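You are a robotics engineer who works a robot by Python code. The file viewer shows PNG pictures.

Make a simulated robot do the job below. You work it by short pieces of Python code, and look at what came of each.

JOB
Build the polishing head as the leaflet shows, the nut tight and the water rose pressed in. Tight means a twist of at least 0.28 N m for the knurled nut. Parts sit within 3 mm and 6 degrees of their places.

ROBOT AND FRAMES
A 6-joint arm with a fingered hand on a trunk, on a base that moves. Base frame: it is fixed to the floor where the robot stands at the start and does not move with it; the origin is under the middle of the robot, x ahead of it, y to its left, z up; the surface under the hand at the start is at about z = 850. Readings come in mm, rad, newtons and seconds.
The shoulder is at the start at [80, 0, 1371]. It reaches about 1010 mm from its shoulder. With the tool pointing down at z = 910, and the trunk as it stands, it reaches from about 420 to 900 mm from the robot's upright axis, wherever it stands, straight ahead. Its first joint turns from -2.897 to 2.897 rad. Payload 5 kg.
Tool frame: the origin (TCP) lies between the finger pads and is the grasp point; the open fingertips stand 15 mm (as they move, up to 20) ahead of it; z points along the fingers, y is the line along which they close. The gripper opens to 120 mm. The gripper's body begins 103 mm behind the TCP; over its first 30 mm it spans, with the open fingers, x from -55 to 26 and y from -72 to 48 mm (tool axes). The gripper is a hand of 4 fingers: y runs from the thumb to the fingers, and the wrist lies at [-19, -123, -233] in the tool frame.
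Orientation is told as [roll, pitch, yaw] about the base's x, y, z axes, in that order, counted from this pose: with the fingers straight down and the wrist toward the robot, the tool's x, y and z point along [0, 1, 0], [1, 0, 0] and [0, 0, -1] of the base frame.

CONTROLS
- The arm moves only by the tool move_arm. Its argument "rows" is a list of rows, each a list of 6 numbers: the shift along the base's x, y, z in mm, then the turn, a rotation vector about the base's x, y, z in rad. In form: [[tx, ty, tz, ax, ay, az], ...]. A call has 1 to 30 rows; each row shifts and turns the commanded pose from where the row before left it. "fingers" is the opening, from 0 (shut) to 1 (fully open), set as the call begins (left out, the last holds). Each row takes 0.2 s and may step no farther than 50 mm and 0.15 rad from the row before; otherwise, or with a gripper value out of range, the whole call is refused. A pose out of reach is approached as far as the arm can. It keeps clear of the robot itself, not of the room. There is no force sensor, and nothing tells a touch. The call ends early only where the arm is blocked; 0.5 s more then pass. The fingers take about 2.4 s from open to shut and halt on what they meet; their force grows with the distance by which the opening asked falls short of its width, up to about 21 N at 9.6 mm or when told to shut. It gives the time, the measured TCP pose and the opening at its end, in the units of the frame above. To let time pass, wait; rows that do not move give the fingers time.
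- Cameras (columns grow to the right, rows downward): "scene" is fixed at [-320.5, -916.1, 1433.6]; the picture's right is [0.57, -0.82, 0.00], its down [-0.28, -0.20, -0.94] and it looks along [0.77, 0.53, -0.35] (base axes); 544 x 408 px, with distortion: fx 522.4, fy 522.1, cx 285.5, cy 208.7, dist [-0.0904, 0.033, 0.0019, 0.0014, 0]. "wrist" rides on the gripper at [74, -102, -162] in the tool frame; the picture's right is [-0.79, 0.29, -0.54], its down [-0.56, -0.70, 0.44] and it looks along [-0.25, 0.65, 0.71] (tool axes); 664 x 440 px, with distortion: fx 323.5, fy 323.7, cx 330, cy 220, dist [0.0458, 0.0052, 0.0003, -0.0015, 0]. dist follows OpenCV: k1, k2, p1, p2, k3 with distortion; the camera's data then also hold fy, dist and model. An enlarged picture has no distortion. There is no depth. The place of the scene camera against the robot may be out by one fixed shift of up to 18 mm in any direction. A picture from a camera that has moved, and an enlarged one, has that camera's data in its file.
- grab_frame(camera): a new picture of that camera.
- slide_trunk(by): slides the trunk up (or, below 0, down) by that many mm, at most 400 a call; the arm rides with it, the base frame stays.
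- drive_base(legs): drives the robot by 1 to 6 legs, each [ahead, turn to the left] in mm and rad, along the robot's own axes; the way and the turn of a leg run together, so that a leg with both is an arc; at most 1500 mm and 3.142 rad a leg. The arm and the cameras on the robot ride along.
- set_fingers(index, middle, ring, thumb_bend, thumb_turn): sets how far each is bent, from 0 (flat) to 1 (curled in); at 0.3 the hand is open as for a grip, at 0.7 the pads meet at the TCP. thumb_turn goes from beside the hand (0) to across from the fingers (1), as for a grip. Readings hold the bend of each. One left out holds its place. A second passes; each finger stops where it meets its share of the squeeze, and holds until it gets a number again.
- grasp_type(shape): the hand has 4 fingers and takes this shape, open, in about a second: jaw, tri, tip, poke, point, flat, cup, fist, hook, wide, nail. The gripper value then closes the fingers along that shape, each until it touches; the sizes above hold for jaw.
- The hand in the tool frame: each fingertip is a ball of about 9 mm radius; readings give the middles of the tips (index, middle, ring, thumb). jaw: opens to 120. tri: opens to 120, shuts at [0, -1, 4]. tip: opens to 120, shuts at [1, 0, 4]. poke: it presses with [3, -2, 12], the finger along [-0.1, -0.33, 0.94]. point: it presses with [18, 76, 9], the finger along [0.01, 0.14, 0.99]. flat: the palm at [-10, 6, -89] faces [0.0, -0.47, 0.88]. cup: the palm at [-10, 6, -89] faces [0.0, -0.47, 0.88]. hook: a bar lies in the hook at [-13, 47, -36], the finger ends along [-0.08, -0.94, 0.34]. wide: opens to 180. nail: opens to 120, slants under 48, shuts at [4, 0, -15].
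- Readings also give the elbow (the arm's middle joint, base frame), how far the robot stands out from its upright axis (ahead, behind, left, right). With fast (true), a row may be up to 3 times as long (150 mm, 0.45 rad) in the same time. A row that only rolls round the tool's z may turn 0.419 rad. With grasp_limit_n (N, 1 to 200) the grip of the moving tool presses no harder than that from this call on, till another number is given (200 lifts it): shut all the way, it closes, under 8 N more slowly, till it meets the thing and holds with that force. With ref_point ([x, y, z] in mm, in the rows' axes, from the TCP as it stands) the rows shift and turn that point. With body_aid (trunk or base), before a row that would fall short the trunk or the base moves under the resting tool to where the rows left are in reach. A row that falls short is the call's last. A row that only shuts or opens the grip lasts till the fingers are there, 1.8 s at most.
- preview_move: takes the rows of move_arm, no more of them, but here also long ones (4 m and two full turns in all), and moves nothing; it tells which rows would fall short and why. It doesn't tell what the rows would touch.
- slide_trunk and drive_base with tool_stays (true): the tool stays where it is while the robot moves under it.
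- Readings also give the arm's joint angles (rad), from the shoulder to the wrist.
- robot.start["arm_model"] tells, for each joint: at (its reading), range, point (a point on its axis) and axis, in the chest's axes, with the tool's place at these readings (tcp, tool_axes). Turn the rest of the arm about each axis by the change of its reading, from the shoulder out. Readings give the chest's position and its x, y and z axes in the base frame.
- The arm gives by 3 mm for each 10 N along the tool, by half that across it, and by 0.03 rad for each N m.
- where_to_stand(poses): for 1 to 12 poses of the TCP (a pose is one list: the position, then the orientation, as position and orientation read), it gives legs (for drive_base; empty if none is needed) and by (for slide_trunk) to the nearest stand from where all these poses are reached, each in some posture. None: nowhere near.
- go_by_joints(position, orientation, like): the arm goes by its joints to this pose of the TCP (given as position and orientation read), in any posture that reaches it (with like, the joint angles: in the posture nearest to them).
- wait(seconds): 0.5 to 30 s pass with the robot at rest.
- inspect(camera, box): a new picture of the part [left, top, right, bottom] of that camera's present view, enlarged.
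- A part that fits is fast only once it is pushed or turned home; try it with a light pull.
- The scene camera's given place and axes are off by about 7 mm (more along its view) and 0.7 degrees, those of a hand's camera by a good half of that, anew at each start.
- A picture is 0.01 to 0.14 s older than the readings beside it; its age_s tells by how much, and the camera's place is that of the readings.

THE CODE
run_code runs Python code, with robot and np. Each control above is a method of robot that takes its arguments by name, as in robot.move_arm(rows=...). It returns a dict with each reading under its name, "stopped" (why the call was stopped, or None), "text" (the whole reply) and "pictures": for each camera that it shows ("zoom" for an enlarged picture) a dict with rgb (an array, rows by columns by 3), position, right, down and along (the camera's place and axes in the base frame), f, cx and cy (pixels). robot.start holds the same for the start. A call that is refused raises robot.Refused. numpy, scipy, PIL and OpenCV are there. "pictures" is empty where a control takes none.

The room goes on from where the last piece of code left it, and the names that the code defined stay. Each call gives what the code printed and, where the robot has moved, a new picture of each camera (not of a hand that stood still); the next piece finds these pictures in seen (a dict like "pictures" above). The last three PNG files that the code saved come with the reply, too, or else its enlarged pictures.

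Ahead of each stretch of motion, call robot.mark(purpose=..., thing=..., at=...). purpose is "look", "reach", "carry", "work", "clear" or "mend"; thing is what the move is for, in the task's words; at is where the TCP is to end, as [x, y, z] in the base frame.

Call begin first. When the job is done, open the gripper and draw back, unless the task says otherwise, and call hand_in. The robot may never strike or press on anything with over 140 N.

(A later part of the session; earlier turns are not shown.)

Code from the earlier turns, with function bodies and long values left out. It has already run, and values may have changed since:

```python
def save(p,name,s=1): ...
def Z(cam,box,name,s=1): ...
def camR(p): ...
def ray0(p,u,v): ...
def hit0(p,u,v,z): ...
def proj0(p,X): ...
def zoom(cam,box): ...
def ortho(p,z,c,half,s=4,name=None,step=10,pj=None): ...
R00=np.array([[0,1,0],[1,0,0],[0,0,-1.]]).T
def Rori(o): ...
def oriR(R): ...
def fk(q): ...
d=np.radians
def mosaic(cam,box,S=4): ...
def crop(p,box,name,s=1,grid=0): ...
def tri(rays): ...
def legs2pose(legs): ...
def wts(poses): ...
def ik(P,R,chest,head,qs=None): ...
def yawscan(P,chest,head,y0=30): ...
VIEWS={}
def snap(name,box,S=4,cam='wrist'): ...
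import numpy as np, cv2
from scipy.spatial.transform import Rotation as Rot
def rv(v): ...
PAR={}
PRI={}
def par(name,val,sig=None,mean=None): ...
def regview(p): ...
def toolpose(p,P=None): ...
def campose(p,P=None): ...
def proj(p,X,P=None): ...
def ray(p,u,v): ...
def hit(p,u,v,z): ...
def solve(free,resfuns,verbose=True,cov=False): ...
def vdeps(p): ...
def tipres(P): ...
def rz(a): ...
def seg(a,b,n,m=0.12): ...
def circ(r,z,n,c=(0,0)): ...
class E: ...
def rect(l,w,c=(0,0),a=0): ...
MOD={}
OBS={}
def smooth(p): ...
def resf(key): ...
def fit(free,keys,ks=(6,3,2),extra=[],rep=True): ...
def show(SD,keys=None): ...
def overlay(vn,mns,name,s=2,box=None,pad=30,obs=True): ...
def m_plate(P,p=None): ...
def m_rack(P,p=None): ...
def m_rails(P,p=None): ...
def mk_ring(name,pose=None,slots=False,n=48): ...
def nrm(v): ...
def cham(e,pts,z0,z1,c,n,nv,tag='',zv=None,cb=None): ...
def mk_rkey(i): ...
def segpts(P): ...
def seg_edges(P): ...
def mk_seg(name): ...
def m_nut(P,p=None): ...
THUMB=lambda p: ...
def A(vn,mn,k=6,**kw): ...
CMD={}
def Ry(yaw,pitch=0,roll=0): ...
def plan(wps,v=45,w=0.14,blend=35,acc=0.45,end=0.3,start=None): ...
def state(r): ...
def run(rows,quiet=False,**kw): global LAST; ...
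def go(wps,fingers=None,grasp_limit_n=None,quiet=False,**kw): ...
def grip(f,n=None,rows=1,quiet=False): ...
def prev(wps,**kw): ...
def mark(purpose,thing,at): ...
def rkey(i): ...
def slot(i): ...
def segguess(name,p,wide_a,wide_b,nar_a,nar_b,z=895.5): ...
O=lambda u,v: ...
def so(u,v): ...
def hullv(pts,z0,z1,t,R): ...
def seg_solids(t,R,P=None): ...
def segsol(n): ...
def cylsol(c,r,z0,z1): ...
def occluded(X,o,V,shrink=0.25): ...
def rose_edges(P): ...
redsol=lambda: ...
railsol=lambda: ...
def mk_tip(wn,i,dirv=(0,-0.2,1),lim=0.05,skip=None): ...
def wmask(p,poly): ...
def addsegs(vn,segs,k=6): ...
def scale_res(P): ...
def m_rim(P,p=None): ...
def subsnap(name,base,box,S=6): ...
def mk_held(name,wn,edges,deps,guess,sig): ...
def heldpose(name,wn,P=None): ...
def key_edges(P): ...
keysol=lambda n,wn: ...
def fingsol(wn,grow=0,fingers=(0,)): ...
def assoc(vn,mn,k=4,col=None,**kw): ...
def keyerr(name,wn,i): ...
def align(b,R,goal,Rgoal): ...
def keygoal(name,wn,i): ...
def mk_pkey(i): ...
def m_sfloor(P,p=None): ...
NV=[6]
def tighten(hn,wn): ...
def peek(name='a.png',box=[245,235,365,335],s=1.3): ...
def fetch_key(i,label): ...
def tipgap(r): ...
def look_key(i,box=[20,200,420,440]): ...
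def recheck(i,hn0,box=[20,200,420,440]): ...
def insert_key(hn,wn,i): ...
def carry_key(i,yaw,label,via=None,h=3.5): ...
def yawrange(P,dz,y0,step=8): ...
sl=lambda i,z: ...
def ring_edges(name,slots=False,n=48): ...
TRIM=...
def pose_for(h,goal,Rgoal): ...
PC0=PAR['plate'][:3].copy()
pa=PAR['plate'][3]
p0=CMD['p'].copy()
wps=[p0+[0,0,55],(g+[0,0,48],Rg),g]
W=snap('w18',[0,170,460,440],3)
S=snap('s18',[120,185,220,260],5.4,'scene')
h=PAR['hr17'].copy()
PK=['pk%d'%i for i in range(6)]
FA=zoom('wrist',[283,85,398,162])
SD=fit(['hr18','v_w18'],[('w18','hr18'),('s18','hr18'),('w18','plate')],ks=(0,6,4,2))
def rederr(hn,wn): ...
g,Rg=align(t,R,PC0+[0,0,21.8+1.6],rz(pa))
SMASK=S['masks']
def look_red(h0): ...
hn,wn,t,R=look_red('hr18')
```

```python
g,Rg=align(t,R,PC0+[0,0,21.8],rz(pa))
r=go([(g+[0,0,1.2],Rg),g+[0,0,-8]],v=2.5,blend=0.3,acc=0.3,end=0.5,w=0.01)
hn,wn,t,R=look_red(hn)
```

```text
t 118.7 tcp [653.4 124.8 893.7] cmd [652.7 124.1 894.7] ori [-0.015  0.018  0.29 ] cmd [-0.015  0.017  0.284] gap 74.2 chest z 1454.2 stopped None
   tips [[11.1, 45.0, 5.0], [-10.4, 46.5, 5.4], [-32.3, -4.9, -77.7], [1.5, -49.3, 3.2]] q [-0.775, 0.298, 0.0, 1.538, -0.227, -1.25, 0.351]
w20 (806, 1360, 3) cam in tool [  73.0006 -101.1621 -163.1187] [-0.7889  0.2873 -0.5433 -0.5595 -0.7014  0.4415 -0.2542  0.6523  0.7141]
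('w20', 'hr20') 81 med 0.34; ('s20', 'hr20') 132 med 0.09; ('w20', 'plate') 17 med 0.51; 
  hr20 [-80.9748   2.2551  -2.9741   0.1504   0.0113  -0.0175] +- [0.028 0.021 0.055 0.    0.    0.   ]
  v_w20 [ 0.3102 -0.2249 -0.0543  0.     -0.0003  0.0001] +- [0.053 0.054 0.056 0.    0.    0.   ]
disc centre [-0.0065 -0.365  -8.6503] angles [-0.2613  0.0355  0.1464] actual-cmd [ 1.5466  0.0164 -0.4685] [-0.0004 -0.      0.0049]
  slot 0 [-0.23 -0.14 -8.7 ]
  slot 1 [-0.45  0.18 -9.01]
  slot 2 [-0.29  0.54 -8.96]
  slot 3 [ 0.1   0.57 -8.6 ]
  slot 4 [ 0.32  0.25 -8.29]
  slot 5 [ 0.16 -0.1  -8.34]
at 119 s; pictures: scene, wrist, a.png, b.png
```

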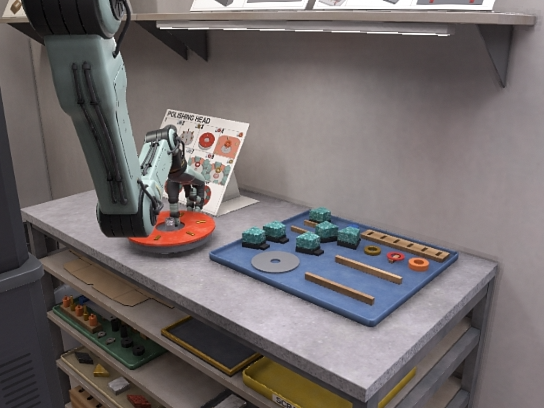

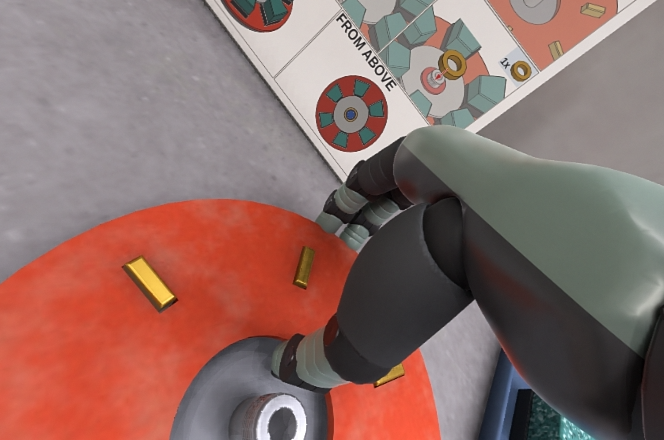

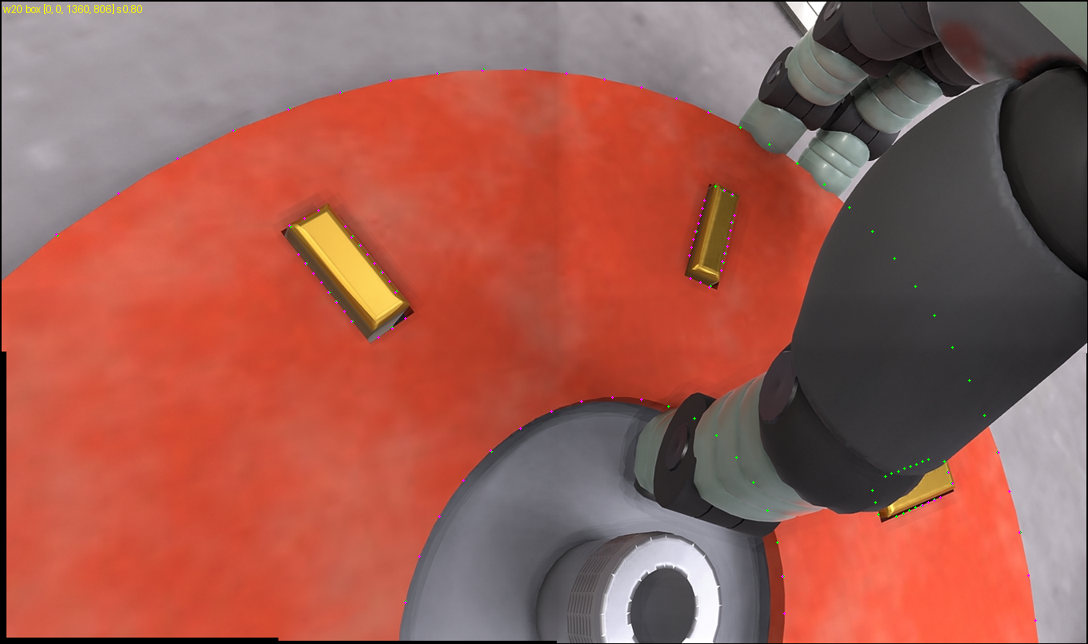

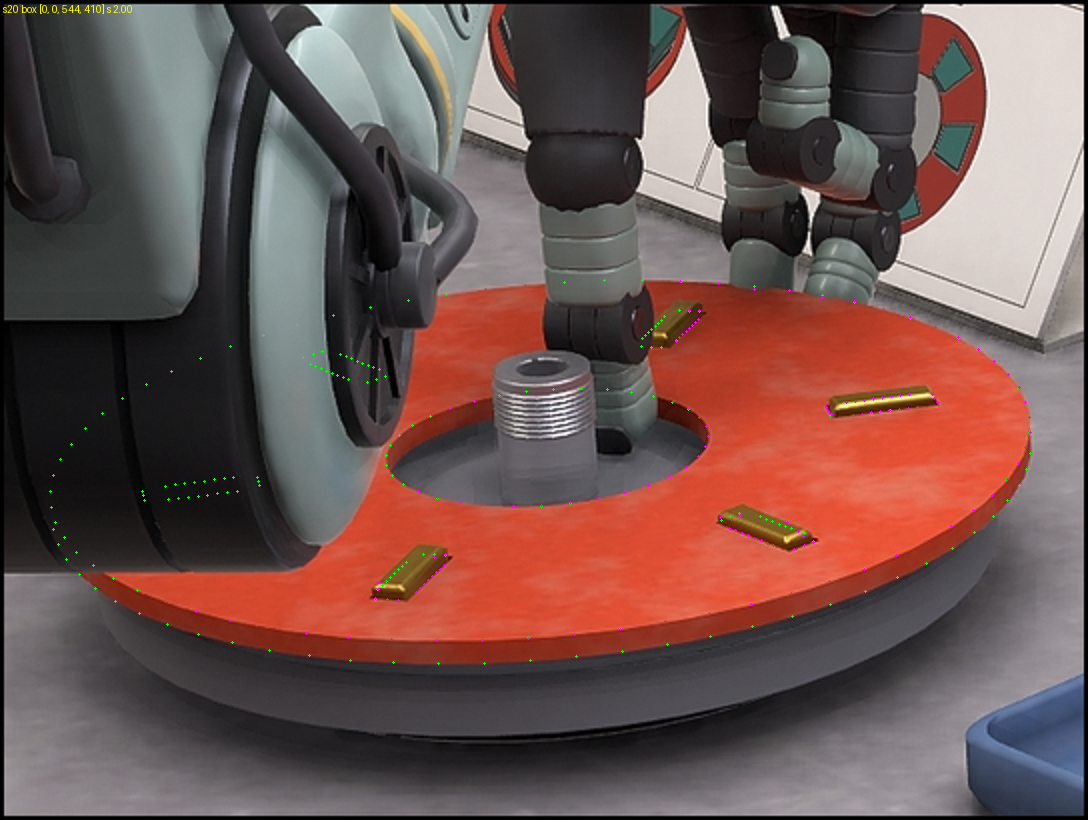

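```python
mark('clear','red disc',CMD['p']); r=grip(86/120)
yo=d(-40); Ro=Ry(yo); gO=PAR['orange'][:3]*[1,1,0]+[0,0,856.0+12.4+4.4]-Ro@[0,1.3,0]-[1.0,0,0]
p0=CMD['p'].copy(); mark('reach','orange spacer',gO)
rows=plan([p0+[0,0,40]],v=20,acc=0.4,end=1)
r=run(rows,quiet=True)
r=go([p0+[0,0,70],(gO+[-10,20,75],Ro),gO+[0,0,30],gO],fingers=58/120,end=0.14,blend=28)
W=snap('w21',[60,100,420,400],4); regview(W); S=snap('s21',[120,190,220,265],5.4,'scene'); regview(S)
par('red2',[*(PC0+[0,0,5.8]),pa,0,0]); mk_ring('red','red2',slots=True,n=72)
assoc('s21','red2',k=6,tags=['otop','itop'],col='red',solids=lambda:[cylsol(PC0,13,880,914)]); PRI['red2'][1][3]=1e-9
SD=fit(['red2'],[('s21','red2')],ks=(0,3)); show(SD); print(PAR['red2'][:3]-PC0)
overlay('s21',['red2','plate']+PK,'b.png',2.4); overlay('w21',['orange','washer'],'a.png',1,box=[0,0,W['rgb'].shape[1],W['rgb'].shape[0]])
```

```text
t 120.2 tcp [653.5 124.9 893.5] cmd [652.7 124.1 894.7] ori [-0.015  0.018  0.29 ] cmd [-0.015  0.017  0.284] gap 86.4 chest z 1454.2 stopped None
   tips [[10.5, 51.3, 5.7], [-11.1, 52.1, 4.9], [-33.1, -8.7, -66.0], [-0.3, -53.5, 3.5]] q [-0.775, 0.3, 0.0, 1.536, -0.227, -1.25, 0.351]
t 125.8 tcp [ 810.6 -507.9  872.1] cmd [ 807.4 -507.8  872.8] ori [-0.003  0.003 -0.689] cmd [ 0.     0.    -0.698] gap 57.9 chest z 1454.2 stopped None
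   tips [[11.2, 37.1, 4.7], [-11.1, 38.1, 3.7], [-33.3, -8.1, -65.3], [-0.1, -39.6, 3.3]] q [0.248, 0.595, 0.0, 0.993, -0.22, -0.979, 0.368]
w21 (1199, 1426, 3) cam in tool [  72.0197 -100.8907 -163.0149] [-0.7895  0.2888 -0.5416 -0.5597 -0.7009  0.4421 -0.2519  0.6522  0.715 ]
('s21', 'red2') 56 med 0.07; 
  red2 [576.0053 104.1259 885.5098   0.4364   0.0005  -0.0005] +- [0.562 0.653 0.339 0.    0.001 0.001]
[0.0233 0.6211 6.0045]
at 126 s; pictures: scene, wrist, b.png, a.png
```

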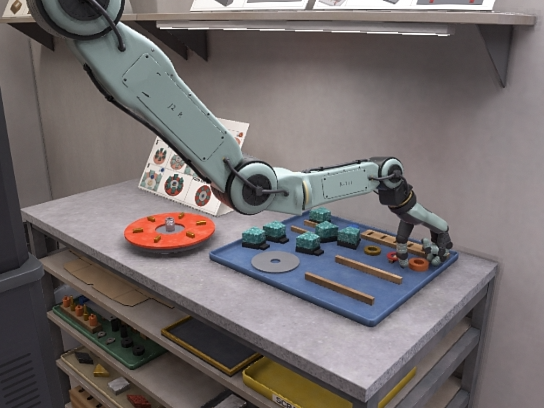

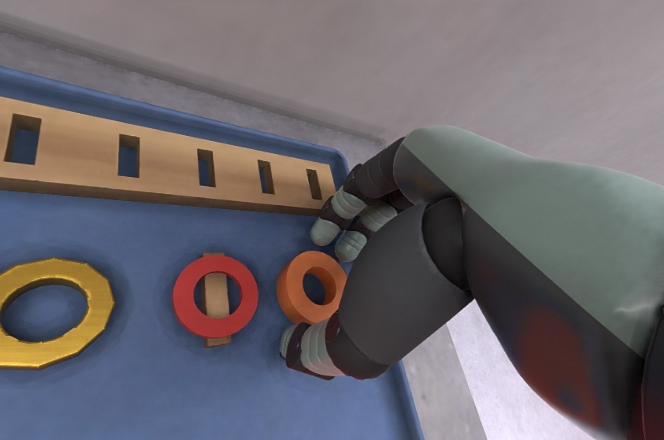

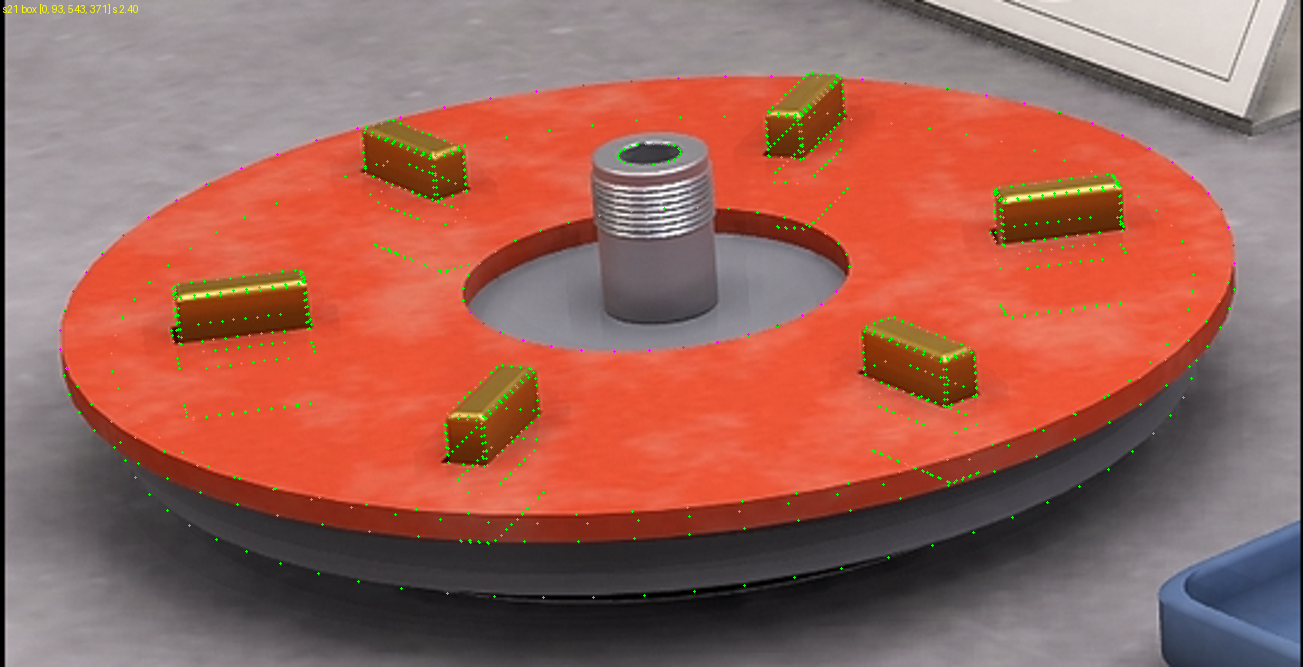

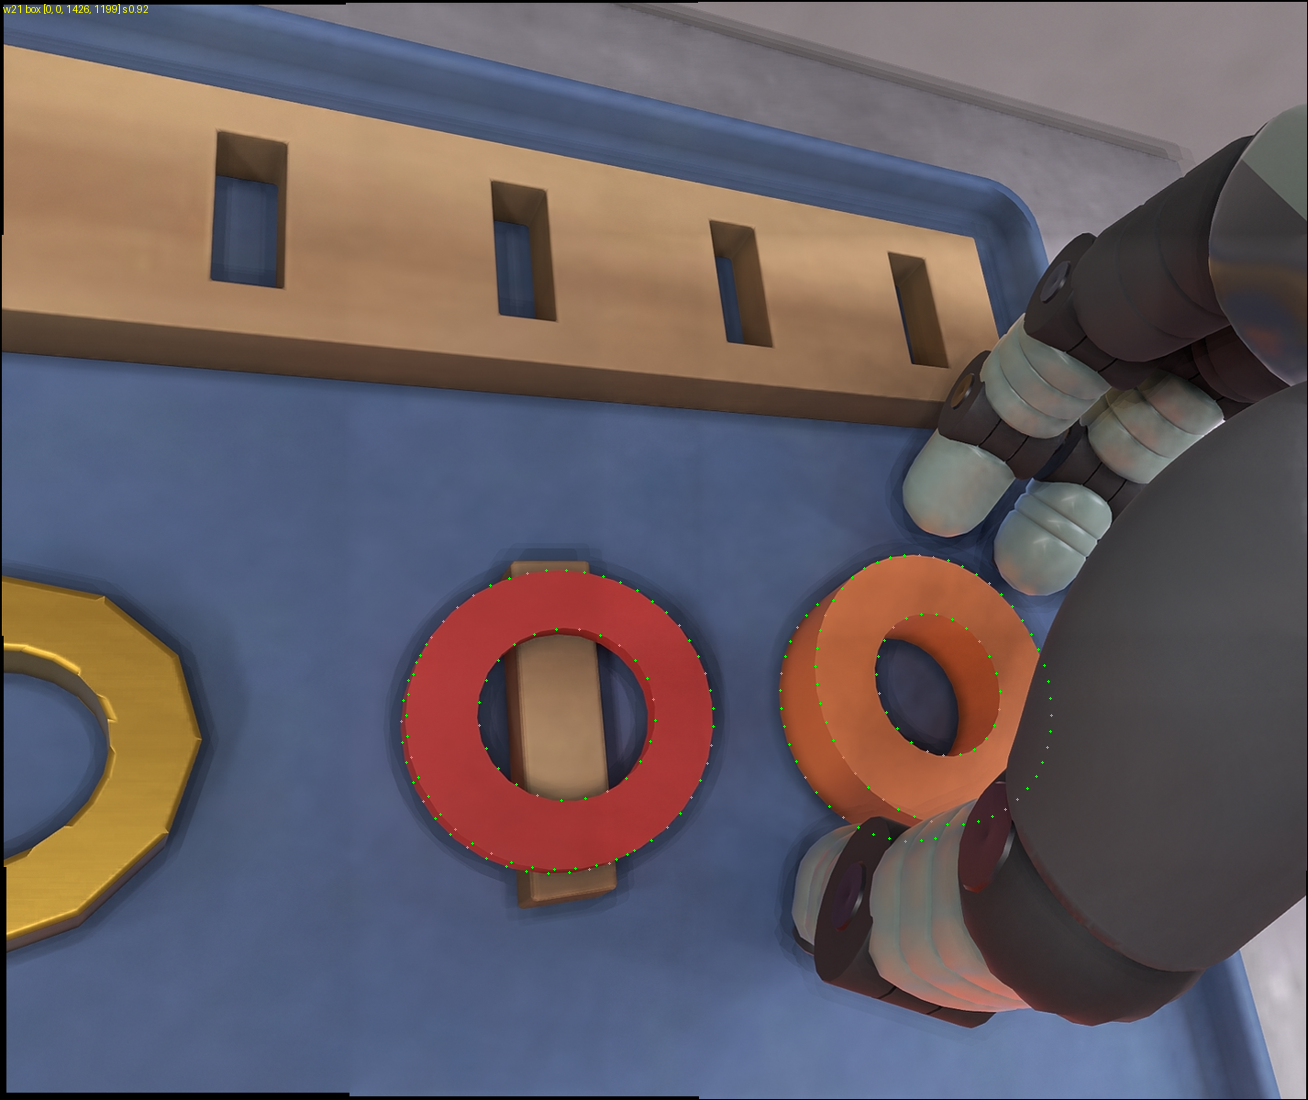

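```python
r=grip(0,14)
t_=np.array(r['fingertips']); print(t_)
h0=[(t_[0,1]+t_[1,1])/4+t_[3,1]/2+1.7,0,869.5-872.3,0,0,0]
POST=PC0+[0,0,PAR['post_d'][0]]
g,Rg=pose_for(np.array(h0),POST+[0,0,13.7+4],rz(d(25))); g=g-[1.2,0.2,0]
mark('carry','orange spacer',g); p0=CMD['p'].copy()
r=go([p0+[0,0,90],(g+[0,0,35],Rg),g],end=0.1,blend=35,acc=0.3)
def post_edges(P):
    x,y,z,a=P['plate']; ph,pb=P['post_d']; rp=P['post_r']; e=E()
    e.cyl(pb,0,ph,24,'bore',bottom=False); X,T=circ(rp[0],0,24); e.add((X,T),X/rp[0],None,'foot')
    return e.out(np.array([x,y,z]),rz(a))
par('post_r',[12.0]); MOD['post']=(lambda P,p=None:post_edges(P),['plate','post_d','post_r'])
def look(box=[100,120,420,440],sbox=[120,185,220,260],S_=4,mask=None):
    NV[0]=max(NV[0],21)+1; n=NV[0]; wn,sn='w%d'%n,'s%d'%n
    W=snap(wn,box,S_); regview(W); S=snap(sn,sbox,5.4,'scene'); regview(S)
    if mask is not None: W['masks']=[wmask(W,mask)]
    return wn,sn,W,S
def full(p): return [0,0,p['rgb'].shape[1],p['rgb'].shape[0]]
wn,sn,W,S=look()
hn='ho'+wn; mk_held(hn,wn,ring_edges('orange'),['orange_d'],h0,[1.5,1.5,1.5,1e-9,.05,.05])
overlay(wn,[hn,'post','red2']+PK,'a.png',0.9,box=full(W)); overlay(sn,[hn,'post'],'b.png',2.2,box=full(S))
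```

```text
t 127.3 tcp [ 810.6 -508.   871.6] cmd [ 807.4 -507.8  872.8] ori [-0.003  0.003 -0.689] cmd [ 0.     0.    -0.698] gap 40.1 chest z 1454.2 stopped None
   tips [[10.7, 27.3, 5.4], [-10.3, 28.9, 3.7], [-32.9, -7.7, -71.2], [0.2, -31.4, 3.4]] q [0.248, 0.595, 0.0, 0.991, -0.22, -0.977, 0.37]
[[ 10.7  27.3   5.4]
 [-10.3  28.9   3.7]
 [-32.9  -7.7 -71.2]
 [  0.2 -31.4   3.4]]
t 132.3 tcp [577.  104.9 933.9] cmd [574.7 103.3 934.1] ori [0.002 0.002 0.439] cmd [0.    0.    0.436] gap 38.9 chest z 1454.2 stopped None
   tips [[10.7, 27.2, 4.7], [-10.9, 27.8, 5.2], [-33.4, -5.3, -78.1], [0.2, -31.4, 3.4]] q [-0.796, 0.127, 0.0, 1.887, -0.131, -1.384, 0.202]
w22 (1273, 1273, 3) cam in tool [  72.7889 -102.1831 -162.0507] [-0.7886  0.2895 -0.5425 -0.5614 -0.6989  0.4431 -0.2509  0.654   0.7137]
at 132 s; pictures: scene, wrist, a.png, b.png
```

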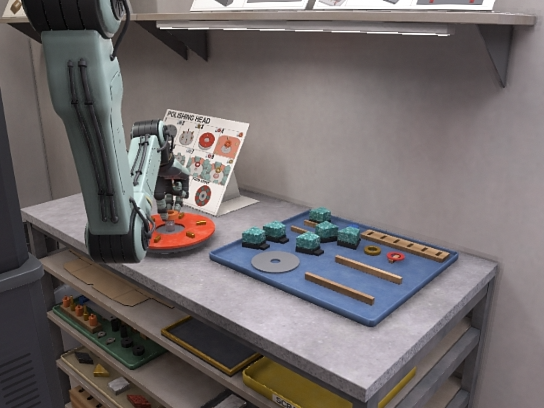

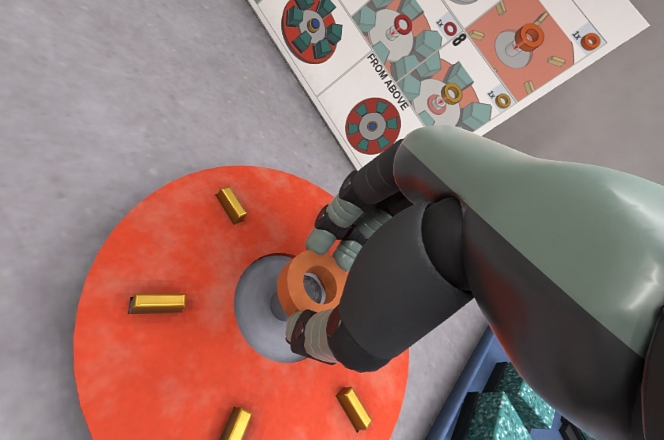

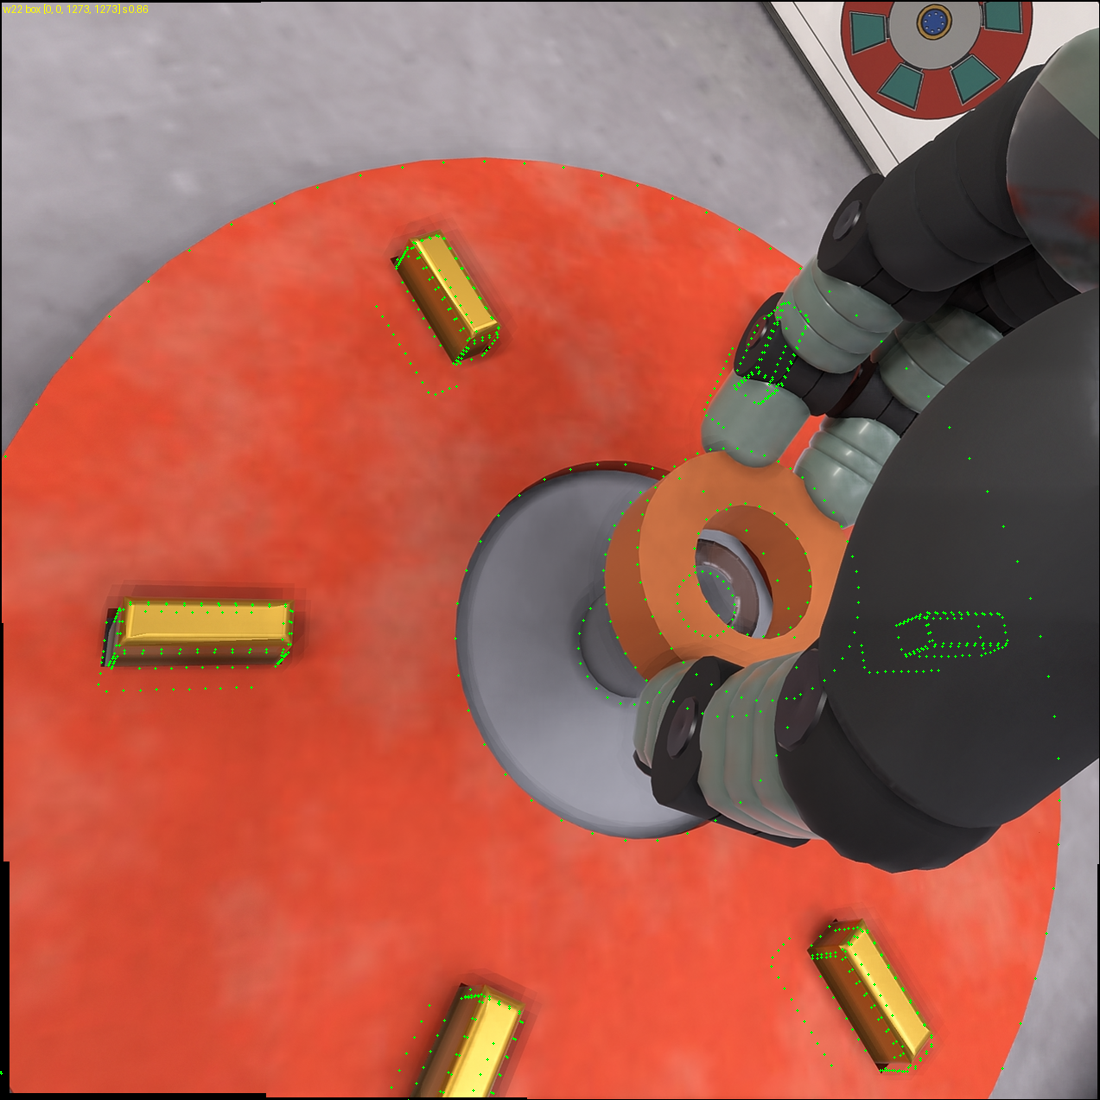

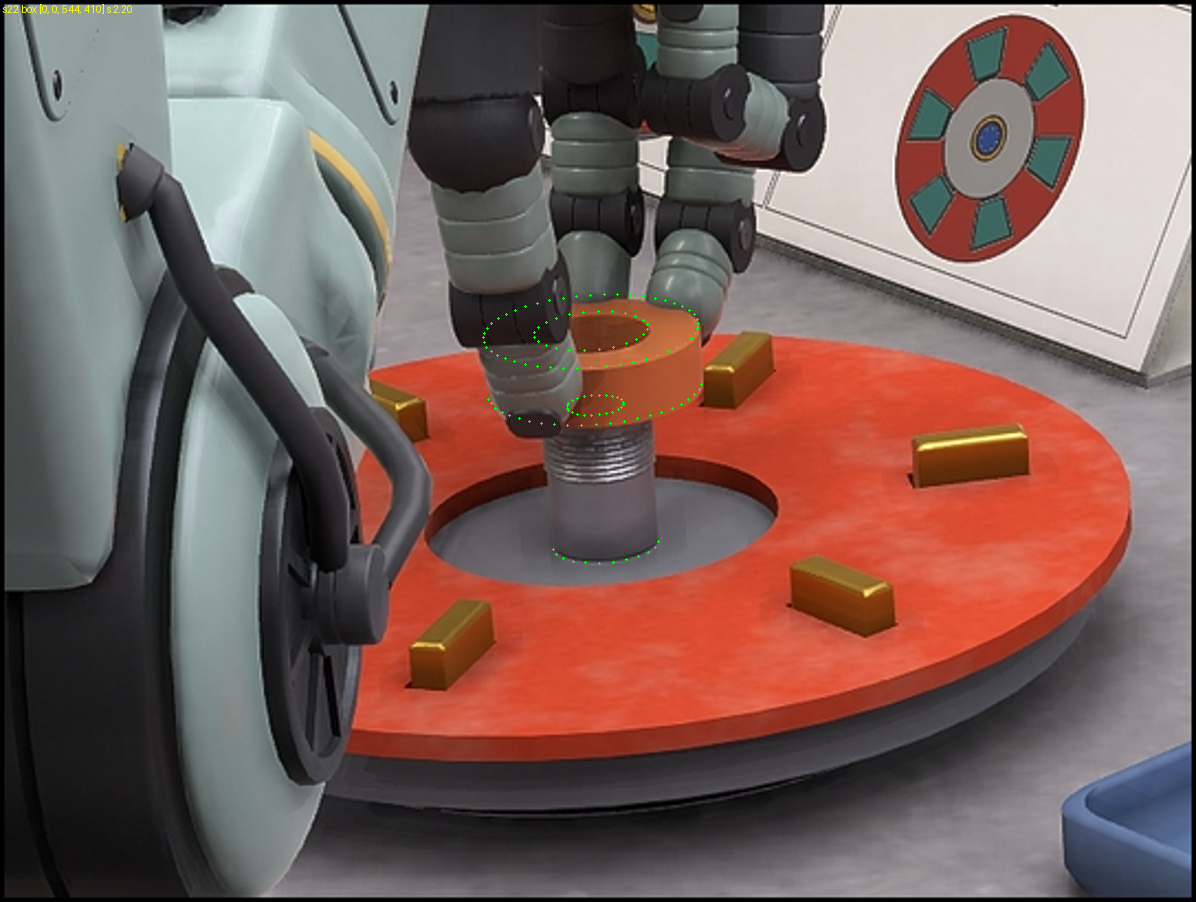

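```python
TRIM2=[(283,320),(290,305),(318,305),(338,300),(343,272),(330,255),(318,256),(303,248),(312,212),(345,172),(400,120),(664,120),(664,440),(600,440),(500,370),(470,300),(388,372),(345,378),(330,368),(292,358)]
W['masks']=[wmask(W,TRIM2)]
S['masks']=[[(0,0),(190,0),(170,160),(200,215),(180,330),(150,410),(0,410)],[(195,0),(262,110),(262,160),(270,175),(258,203),(225,203),(200,140)]]
def mk_pkey2(i):
    def f(P,p=None):
        x,y,z,a=P['plate']; l,w,h,c=P['key_d']; q=P['pk%d'%i]; R=rz(a+i*np.pi/3)
        e=cham(E(),rect(l,w),-h,0,c,[10,4,10,4],4,zv=(-8,-c))
        return e.out(np.array([x,y,z])+R@(q[:3]+[P['plate_d'][1],0,0]),R@rv([q[4],q[5],0])@rz(q[3]))
    MOD['pk%d'%i]=(f,['pk%d'%i,'plate','key_d','plate_d'])
for i in range(6): mk_pkey2(i); par('pk%d'%i,[0,0,16,0,0,0],[.3,.3,.15,.015,.01,.01])
for k in [k for k in OBS if k[1].startswith('pk')]: OBS.pop(k)
heldsol=lambda hn,wn,r,h:[hullv(circ(r,0,24)[0][:,:2],-h,0.3,*heldpose(hn,wn))]
par('red2',[*(PC0+[0,0.3,5.85]),pa,0,0],[1,1,.1,1e-9,.0005,.0005])
ks=[('s21','red2')]
if assoc(wn,'red2',k=6,tags=['otop','itop'],solids=lambda:heldsol(hn,wn,25,14),sig=1): ks.append((wn,'red2'))
if assoc(wn,'post',k=5,tags=['foot'],solids=lambda:heldsol(hn,wn,25,14),sig=1,thr=1.5): ks.append((wn,'post'))
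if assoc('s21','post',k=3,tags=['foot'],sig=0.5): ks.append(('s21','post'))
for i in range(6):
    for vn in ('s21',wn):
        if assoc(vn,'pk%d'%i,k=4,sil=True,tags=['top','tsh','ver'],sig=0.7): ks.append((vn,'pk%d'%i))
if assoc(wn,hn,k=6,tags=['otop','itop','obot'],thr=1.5): ks.append((wn,hn))
if assoc(sn,hn,k=4,tags=['otop','itop','obot'],thr=2): ks.append((sn,hn))
SD=fit([hn,'v_'+wn,'red2','post_r']+PK,ks,ks=(0,4,3)); show(SD)
def ringerr(hn,wn,h):
    t,R=heldpose(hn,wn); b=t+R@[0,0,-h]
    print('bottom centre - post top',b-POST,'tilt deg',np.degrees(R[:2,2]),'actual-cmd',toolpose(VIEWS[wn])[0]-CMD['p']); return b,R
b,R=ringerr(hn,wn,13.7)
overlay(wn,[hn,'post'],'a.png',2); overlay(sn,[hn,'post'],'b.png',4)
```

```text
('s21', 'red2') 56 med 0.08; ('w22', 'red2') 46 med 0.38; ('w22', 'post') 8 med 1.06; ('s21', 'post') 12 med 0.17; ('s21', 'pk0') 12 med 0.05; ('s21', 'pk1') 22 med 0.57; ('w22', 'pk1') 21 med 0.63; ('s21', 'pk2') 18 med 0.19; ('w22', 'pk2') 14 med 0.20; ('s21', 'pk3') 12 med 0.50; ('w22', 'pk3') 8 med 0.44; ('s21', 'pk4') 22 med 0.27; ('w22', 'pk4') 15 med 0.28; ('s21', 'pk5') 22 med 0.19; ('w22', 'how22') 46 med 0.20; ('s22', 'how22') 53 med 0.10; 
  how22 [-0.2033 -0.2857 -2.7207  0.      0.0028  0.0116] +- [0.061 0.032 0.091 0.    0.002 0.002]
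  v_w22 [ 0.4498 -0.0091 -0.8171 -0.0003  0.0002  0.    ] +- [0.081 0.082 0.083 0.    0.    0.   ]
  red2 [576.5107 104.5794 885.3043   0.4364   0.0004  -0.0002] +- [0.082 0.087 0.054 0.    0.    0.   ]
  post_r [11.4752] +- [0.075]
  pk0 [ 0.0182 -0.028  16.0041 -0.     -0.0001 -0.0003] +- [0.262 0.157 0.13  0.01  0.01  0.009]
  pk1 [-0.1713  0.4062 16.0457  0.0182 -0.0008 -0.001 ] +- [0.114 0.108 0.112 0.007 0.01  0.008]
  pk2 [-0.2821  0.3106 16.0915 -0.0026 -0.0014  0.0011] +- [0.07  0.108 0.103 0.005 0.01  0.008]
  pk3 [-0.2145 -0.3272 15.8953  0.0237  0.0034  0.0009] +- [0.104 0.097 0.124 0.008 0.01  0.009]
  pk4 [ 0.3074 -0.3968 16.0402  0.0119  0.0023  0.0043] +- [0.111 0.098 0.09  0.007 0.01  0.007]
  pk5 [ 0.1533 -0.3471 15.7966 -0.0042 -0.0031  0.0036] +- [0.117 0.273 0.129 0.014 0.01  0.009]
bottom centre - post top [1.4985 0.6554 3.1035] tilt deg [0.7735 0.0365] actual-cmd [ 2.9956  1.2257 -0.9766]
at 132 s; pictures: a.png, b.png
```

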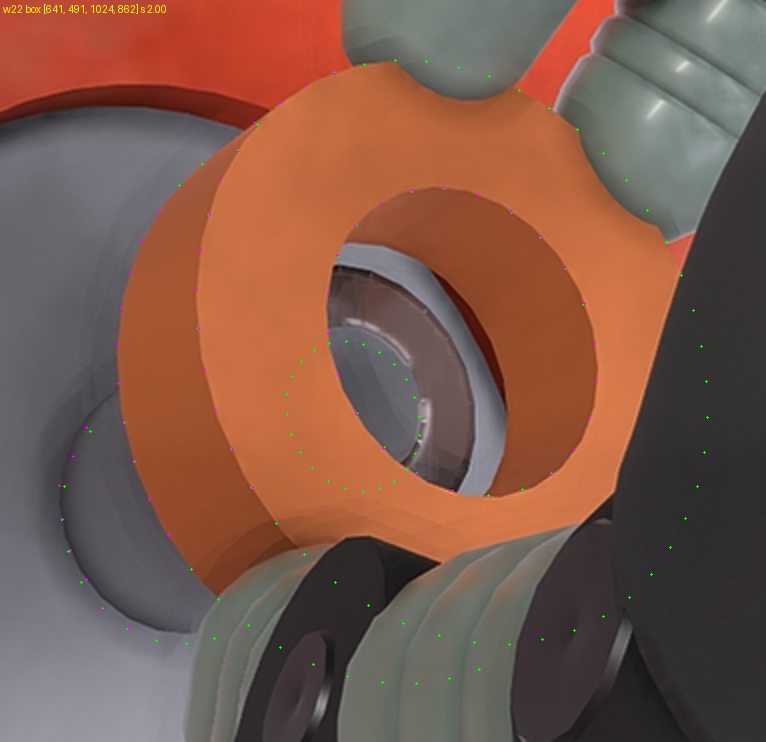

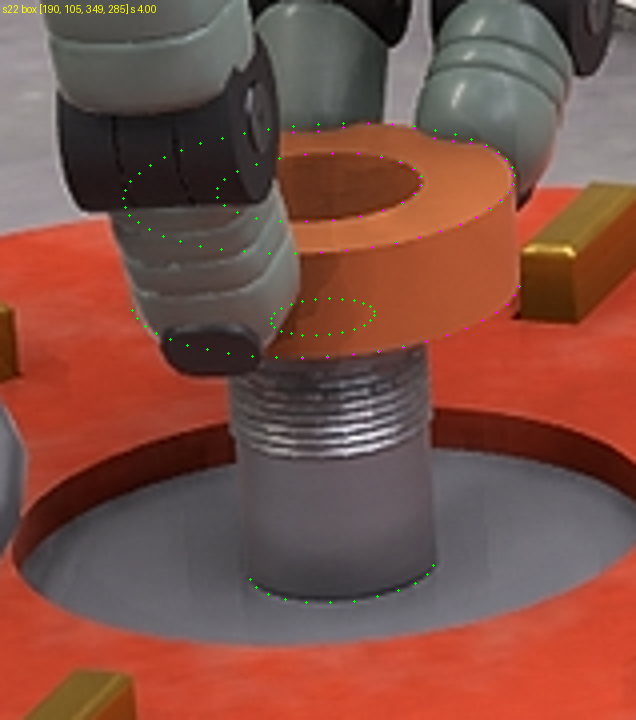

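```python
par('dpl',[0,0,0],[1,1,.01])
def m_plate2(P,p=None):
    x,y,z,a=P['plate']; ph,pb=P['post_d']; e=E()
    e.cyl(pb,0,ph,24,'bore',bottom=False); X,T=circ(P['post_r'][0],0,24); e.add((X,T),X/12,None,'foot'); e.cyl(P['plate_d'][0],-P['plate_h'][0],0,72,'rim',top=False)
    return e.out(np.array([x+P['dpl'][0],y+P['dpl'][1],z]),rz(a+P['dpl'][2]))
par('plate_h',[15.5]); par('bore_r',[6.0]); MOD['plate2']=(m_plate2,['plate','post_d','post_r','dpl','plate_h'])
for vn in ('s0','s21'):
    assoc(vn,'plate2',k=3,tags=['bore','foot','rimbot'],solids=(lambda:[cylsol(PC0,122,879.5,885.5)]) if vn=='s21' else None,sig=0.4)
    if vn=='s0': PAR['dpl'][:]=0; SD=fit(['plate_h','post_r'],[(vn,'plate2')],ks=(0,2)); show(SD)
    SD=fit(['dpl'],[(vn,'plate2')],ks=(0,2)); show(SD)
overlay('s21',['plate2'],'a.png',2.5)
```

```text
('s0', 'plate2') 67 med 0.24; 
  plate_h [15.2658] +- [0.04]
  post_r [11.491] +- [0.09]
('s0', 'plate2') 67 med 0.20; 
  dpl [ 0.0854 -0.0146  0.    ] +- [0.057 0.06  0.01 ]
('s21', 'plate2') 54 med 0.20; 
  dpl [-0.0536 -0.2282  0.    ] +- [0.072 0.076 0.01 ]
at 132 s; pictures: a.png
```

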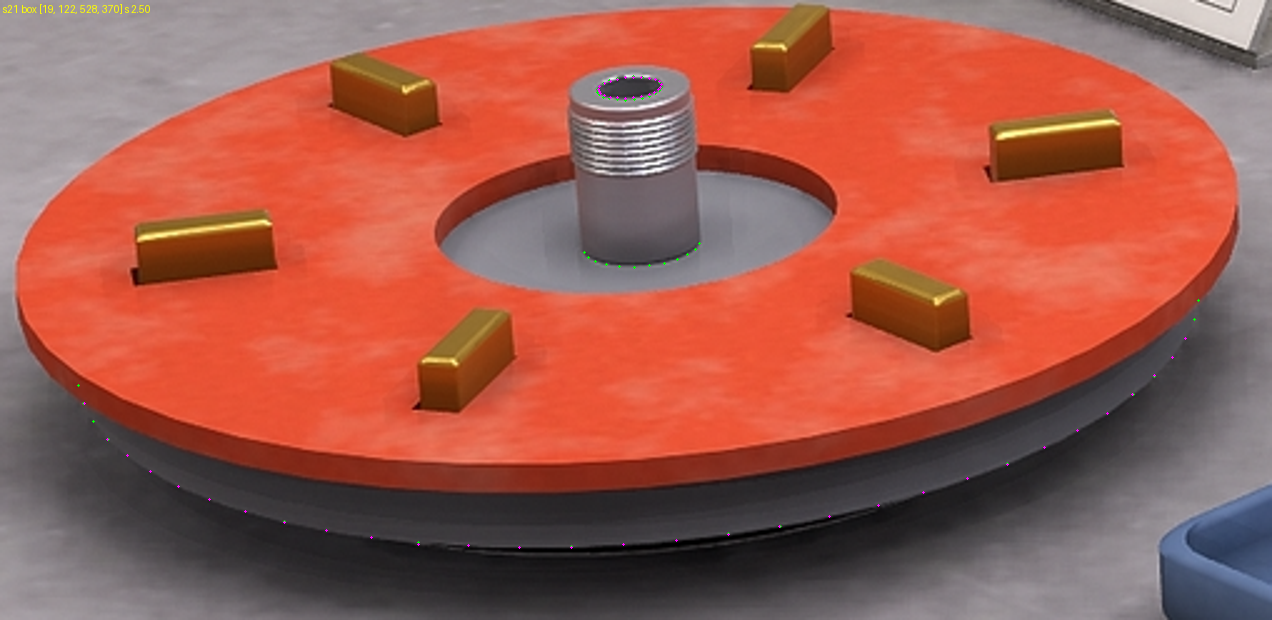

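```python
def through_hole(hn,wn,ri,h,vn,X):
    t,R=heldpose(hn,wn); o,_=campose(VIEWS[vn]); a=(X-t)@R; b=(o-t)@R; ok=np.ones(len(X),bool)
    for z in (0,-h):
        s=(z-a[:,2])/(b[2]-a[:,2]); q=a+(b-a)*s[:,None]; ok&=np.linalg.norm(q[:,:2],axis=1)<ri-0.7
    return ok
def filt(key,good):
    o=OBS[key]
    for k in ('idx','uv','n','tag'): o[k]=o[k][good]
par('top_r',[11.3],[.5])
def m_ptop(P,p=None):
    x,y,z,a=P['plate']; ph,pb=P['post_d']; e=E().cyl(pb,0,ph,48,'bore',bottom=False).cyl(P['top_r'][0],0,ph-0.3,72,'edge',bottom=False)
    return e.out(np.array([x,y,z]),rz(a))
MOD['ptop']=(m_ptop,['plate','post_d','top_r'])
# radius of the post's far top edge from the earlier clear views
for vn in ('w19','w20','w4'): assoc(vn,'ptop',k=5,tags=['edge'],sig=1); o,_=campose(VIEWS[vn]); X=m_ptop(PAR)['X'][OBS[(vn,'ptop')]['idx']]; filt((vn,'ptop'),((X-POST)[:,:2]@nrm((POST-o)[:2]))>2)
SD=solve(['top_r'],[resf((vn,'ptop')) for vn in ('w19','w20','w4')]); show(SD)
assoc(wn,'ptop',k=6,sig=0.7,thr=1.5); filt((wn,'ptop'),through_hole(hn,wn,12.6,13.7,wn,m_ptop(PAR)['X'][OBS[(wn,'ptop')]['idx']])); print(OBS[(wn,'ptop')]['tag'])
SD=solve([hn,'v_'+wn,'red2','post_r']+PK,[resf(k) for k in ks+[(wn,'ptop')] if k in OBS]); show(SD)
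b,R=ringerr(hn,wn,13.7)
overlay(wn,[hn,'post','ptop'],'a.png',2.5)
```

```text
top_r [11.5674] +- [0.022]
['boretop' 'boretop' 'boretop' 'boretop' 'boretop' 'boretop' 'boretop' 'boretop' 'boretop' 'boretop' 'boretop' 'boretop' 'boretop' 'boretop' 'boretop'
 'boretop' 'boretop' 'edgetop' 'edgetop' 'edgetop' 'edgetop' 'edgetop' 'edgetop' 'edgetop' 'edgetop' 'edgetop' 'edgetop' 'edgetop' 'edgetop' 'edgetop'
 'edgetop' 'edgetop' 'edgetop' 'edgetop' 'edgetop' 'edgetop' 'edgetop' 'edgetop' 'edgetop' 'edgetop']
  how22 [-0.2611 -0.2536 -2.6051  0.      0.0023  0.0117] +- [0.06  0.032 0.09  0.    0.002 0.002]
  v_w22 [ 0.2189 -0.1064 -0.8971 -0.0003  0.      0.0001] +- [0.067 0.051 0.077 0.    0.    0.   ]
  red2 [576.2848 104.4532 885.3419   0.4364   0.0005  -0.0003] +- [0.067 0.064 0.049 0.    0.    0.   ]
  post_r [11.5703] +- [0.073]
  pk0 [ 0.0182 -0.028  16.0041 -0.     -0.0001 -0.0003] +- [0.262 0.157 0.13  0.01  0.01  0.009]
  pk1 [-0.3074  0.6406 16.0418  0.02   -0.0006 -0.001 ] +- [0.102 0.104 0.115 0.007 0.01  0.008]
  pk2 [-0.1732  0.5532 16.1277 -0.0019 -0.0021  0.0006] +- [0.066 0.082 0.102 0.005 0.01  0.009]
  pk3 [ 0.0409 -0.3326 15.9142  0.0275  0.0034  0.0021] +- [0.082 0.093 0.124 0.008 0.01  0.009]
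  pk4 [ 0.4052 -0.6158 16.0277  0.0138  0.0033  0.0048] +- [0.094 0.089 0.09  0.007 0.01  0.007]
  pk5 [ 0.1533 -0.3465 15.797  -0.0042 -0.0031  0.0036] +- [0.117 0.273 0.129 0.014 0.01  0.009]
bottom centre - post top [1.2061 0.5547 3.1391] tilt deg [0.7573 0.0684] actual-cmd [ 2.7646  1.1284 -1.0566]
at 132 s; pictures: a.png
```

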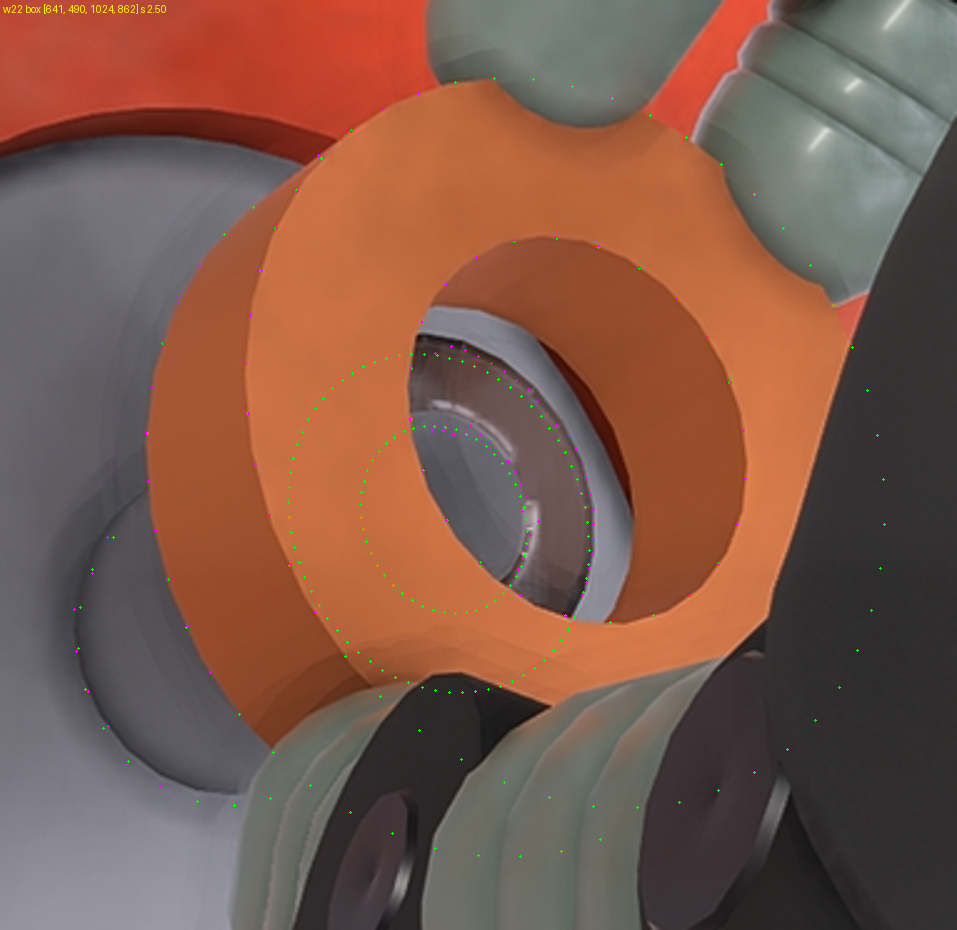

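```python
PAR['red2'][:3]=PC0+[0,0.6,5.9]; PAR['post_r'][0]=11.5
PAR['v_'+wn][:2]-=0.9*np.array([np.cos(0.44),np.sin(0.44)])
for it in range(3):
    assoc(wn,'ptop',k=4,sig=0.7,thr=1.5); filt((wn,'ptop'),through_hole(hn,wn,12.6,13.7,wn,m_ptop(PAR)['X'][OBS[(wn,'ptop')]['idx']]))
    assoc(wn,'red2',k=4,**OBS[(wn,'red2')]['kw']); assoc(wn,'post',k=4,**OBS[(wn,'post')]['kw'])
    SD=solve([hn,'v_'+wn,'red2'],[resf(k) for k in [('s21','red2'),(wn,'red2'),(wn,'post'),(wn,'ptop'),(wn,hn),(sn,hn)]])
show(SD); print([(k,np.median(np.abs(resf(k)[0](PAR)*OBS[k]['sig'])).round(2)) for k in [('s21','red2'),(wn,'red2'),(wn,'post'),(wn,'ptop'),(wn,hn),(sn,hn)]])
for i in range(6): PAR['pk%d'%i][:]=[0,0,16,0,0,0]
b,R=ringerr(hn,wn,13.7)
overlay(wn,[hn,'post','ptop'],'a.png',2.5); overlay(wn,['pk2'],'b.png',4,obs=False); overlay(wn,['pk1'],'c.png',4,obs=False)
```

```text
how22 [-0.369  -0.1929 -2.3899  0.      0.0007  0.0133] +- [0.066 0.035 0.099 0.    0.002 0.002]
  v_w22 [-1.0008 -0.8409 -0.7781 -0.0002 -0.0002  0.    ] +- [0.071 0.042 0.088 0.    0.    0.   ]
  red2 [575.1716 103.6648 885.6461   0.4364   0.0004  -0.0008] +- [0.068 0.061 0.052 0.    0.    0.   ]
[(('s21', 'red2'), np.float64(0.39)), (('w22', 'red2'), np.float64(0.57)), (('w22', 'post'), np.float64(1.22)), (('w22', 'ptop'), np.float64(0.73)), (('w22', 'how22'), np.float64(0.23)), (('s22', 'how22'), np.float64(0.47))]
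bottom centre - post top [-0.1435 -0.1978  3.4736] tilt deg [0.7874 0.1809] actual-cmd [ 1.5449  0.3939 -0.9376]
at 132 s; pictures: a.png, b.png, c.png
```

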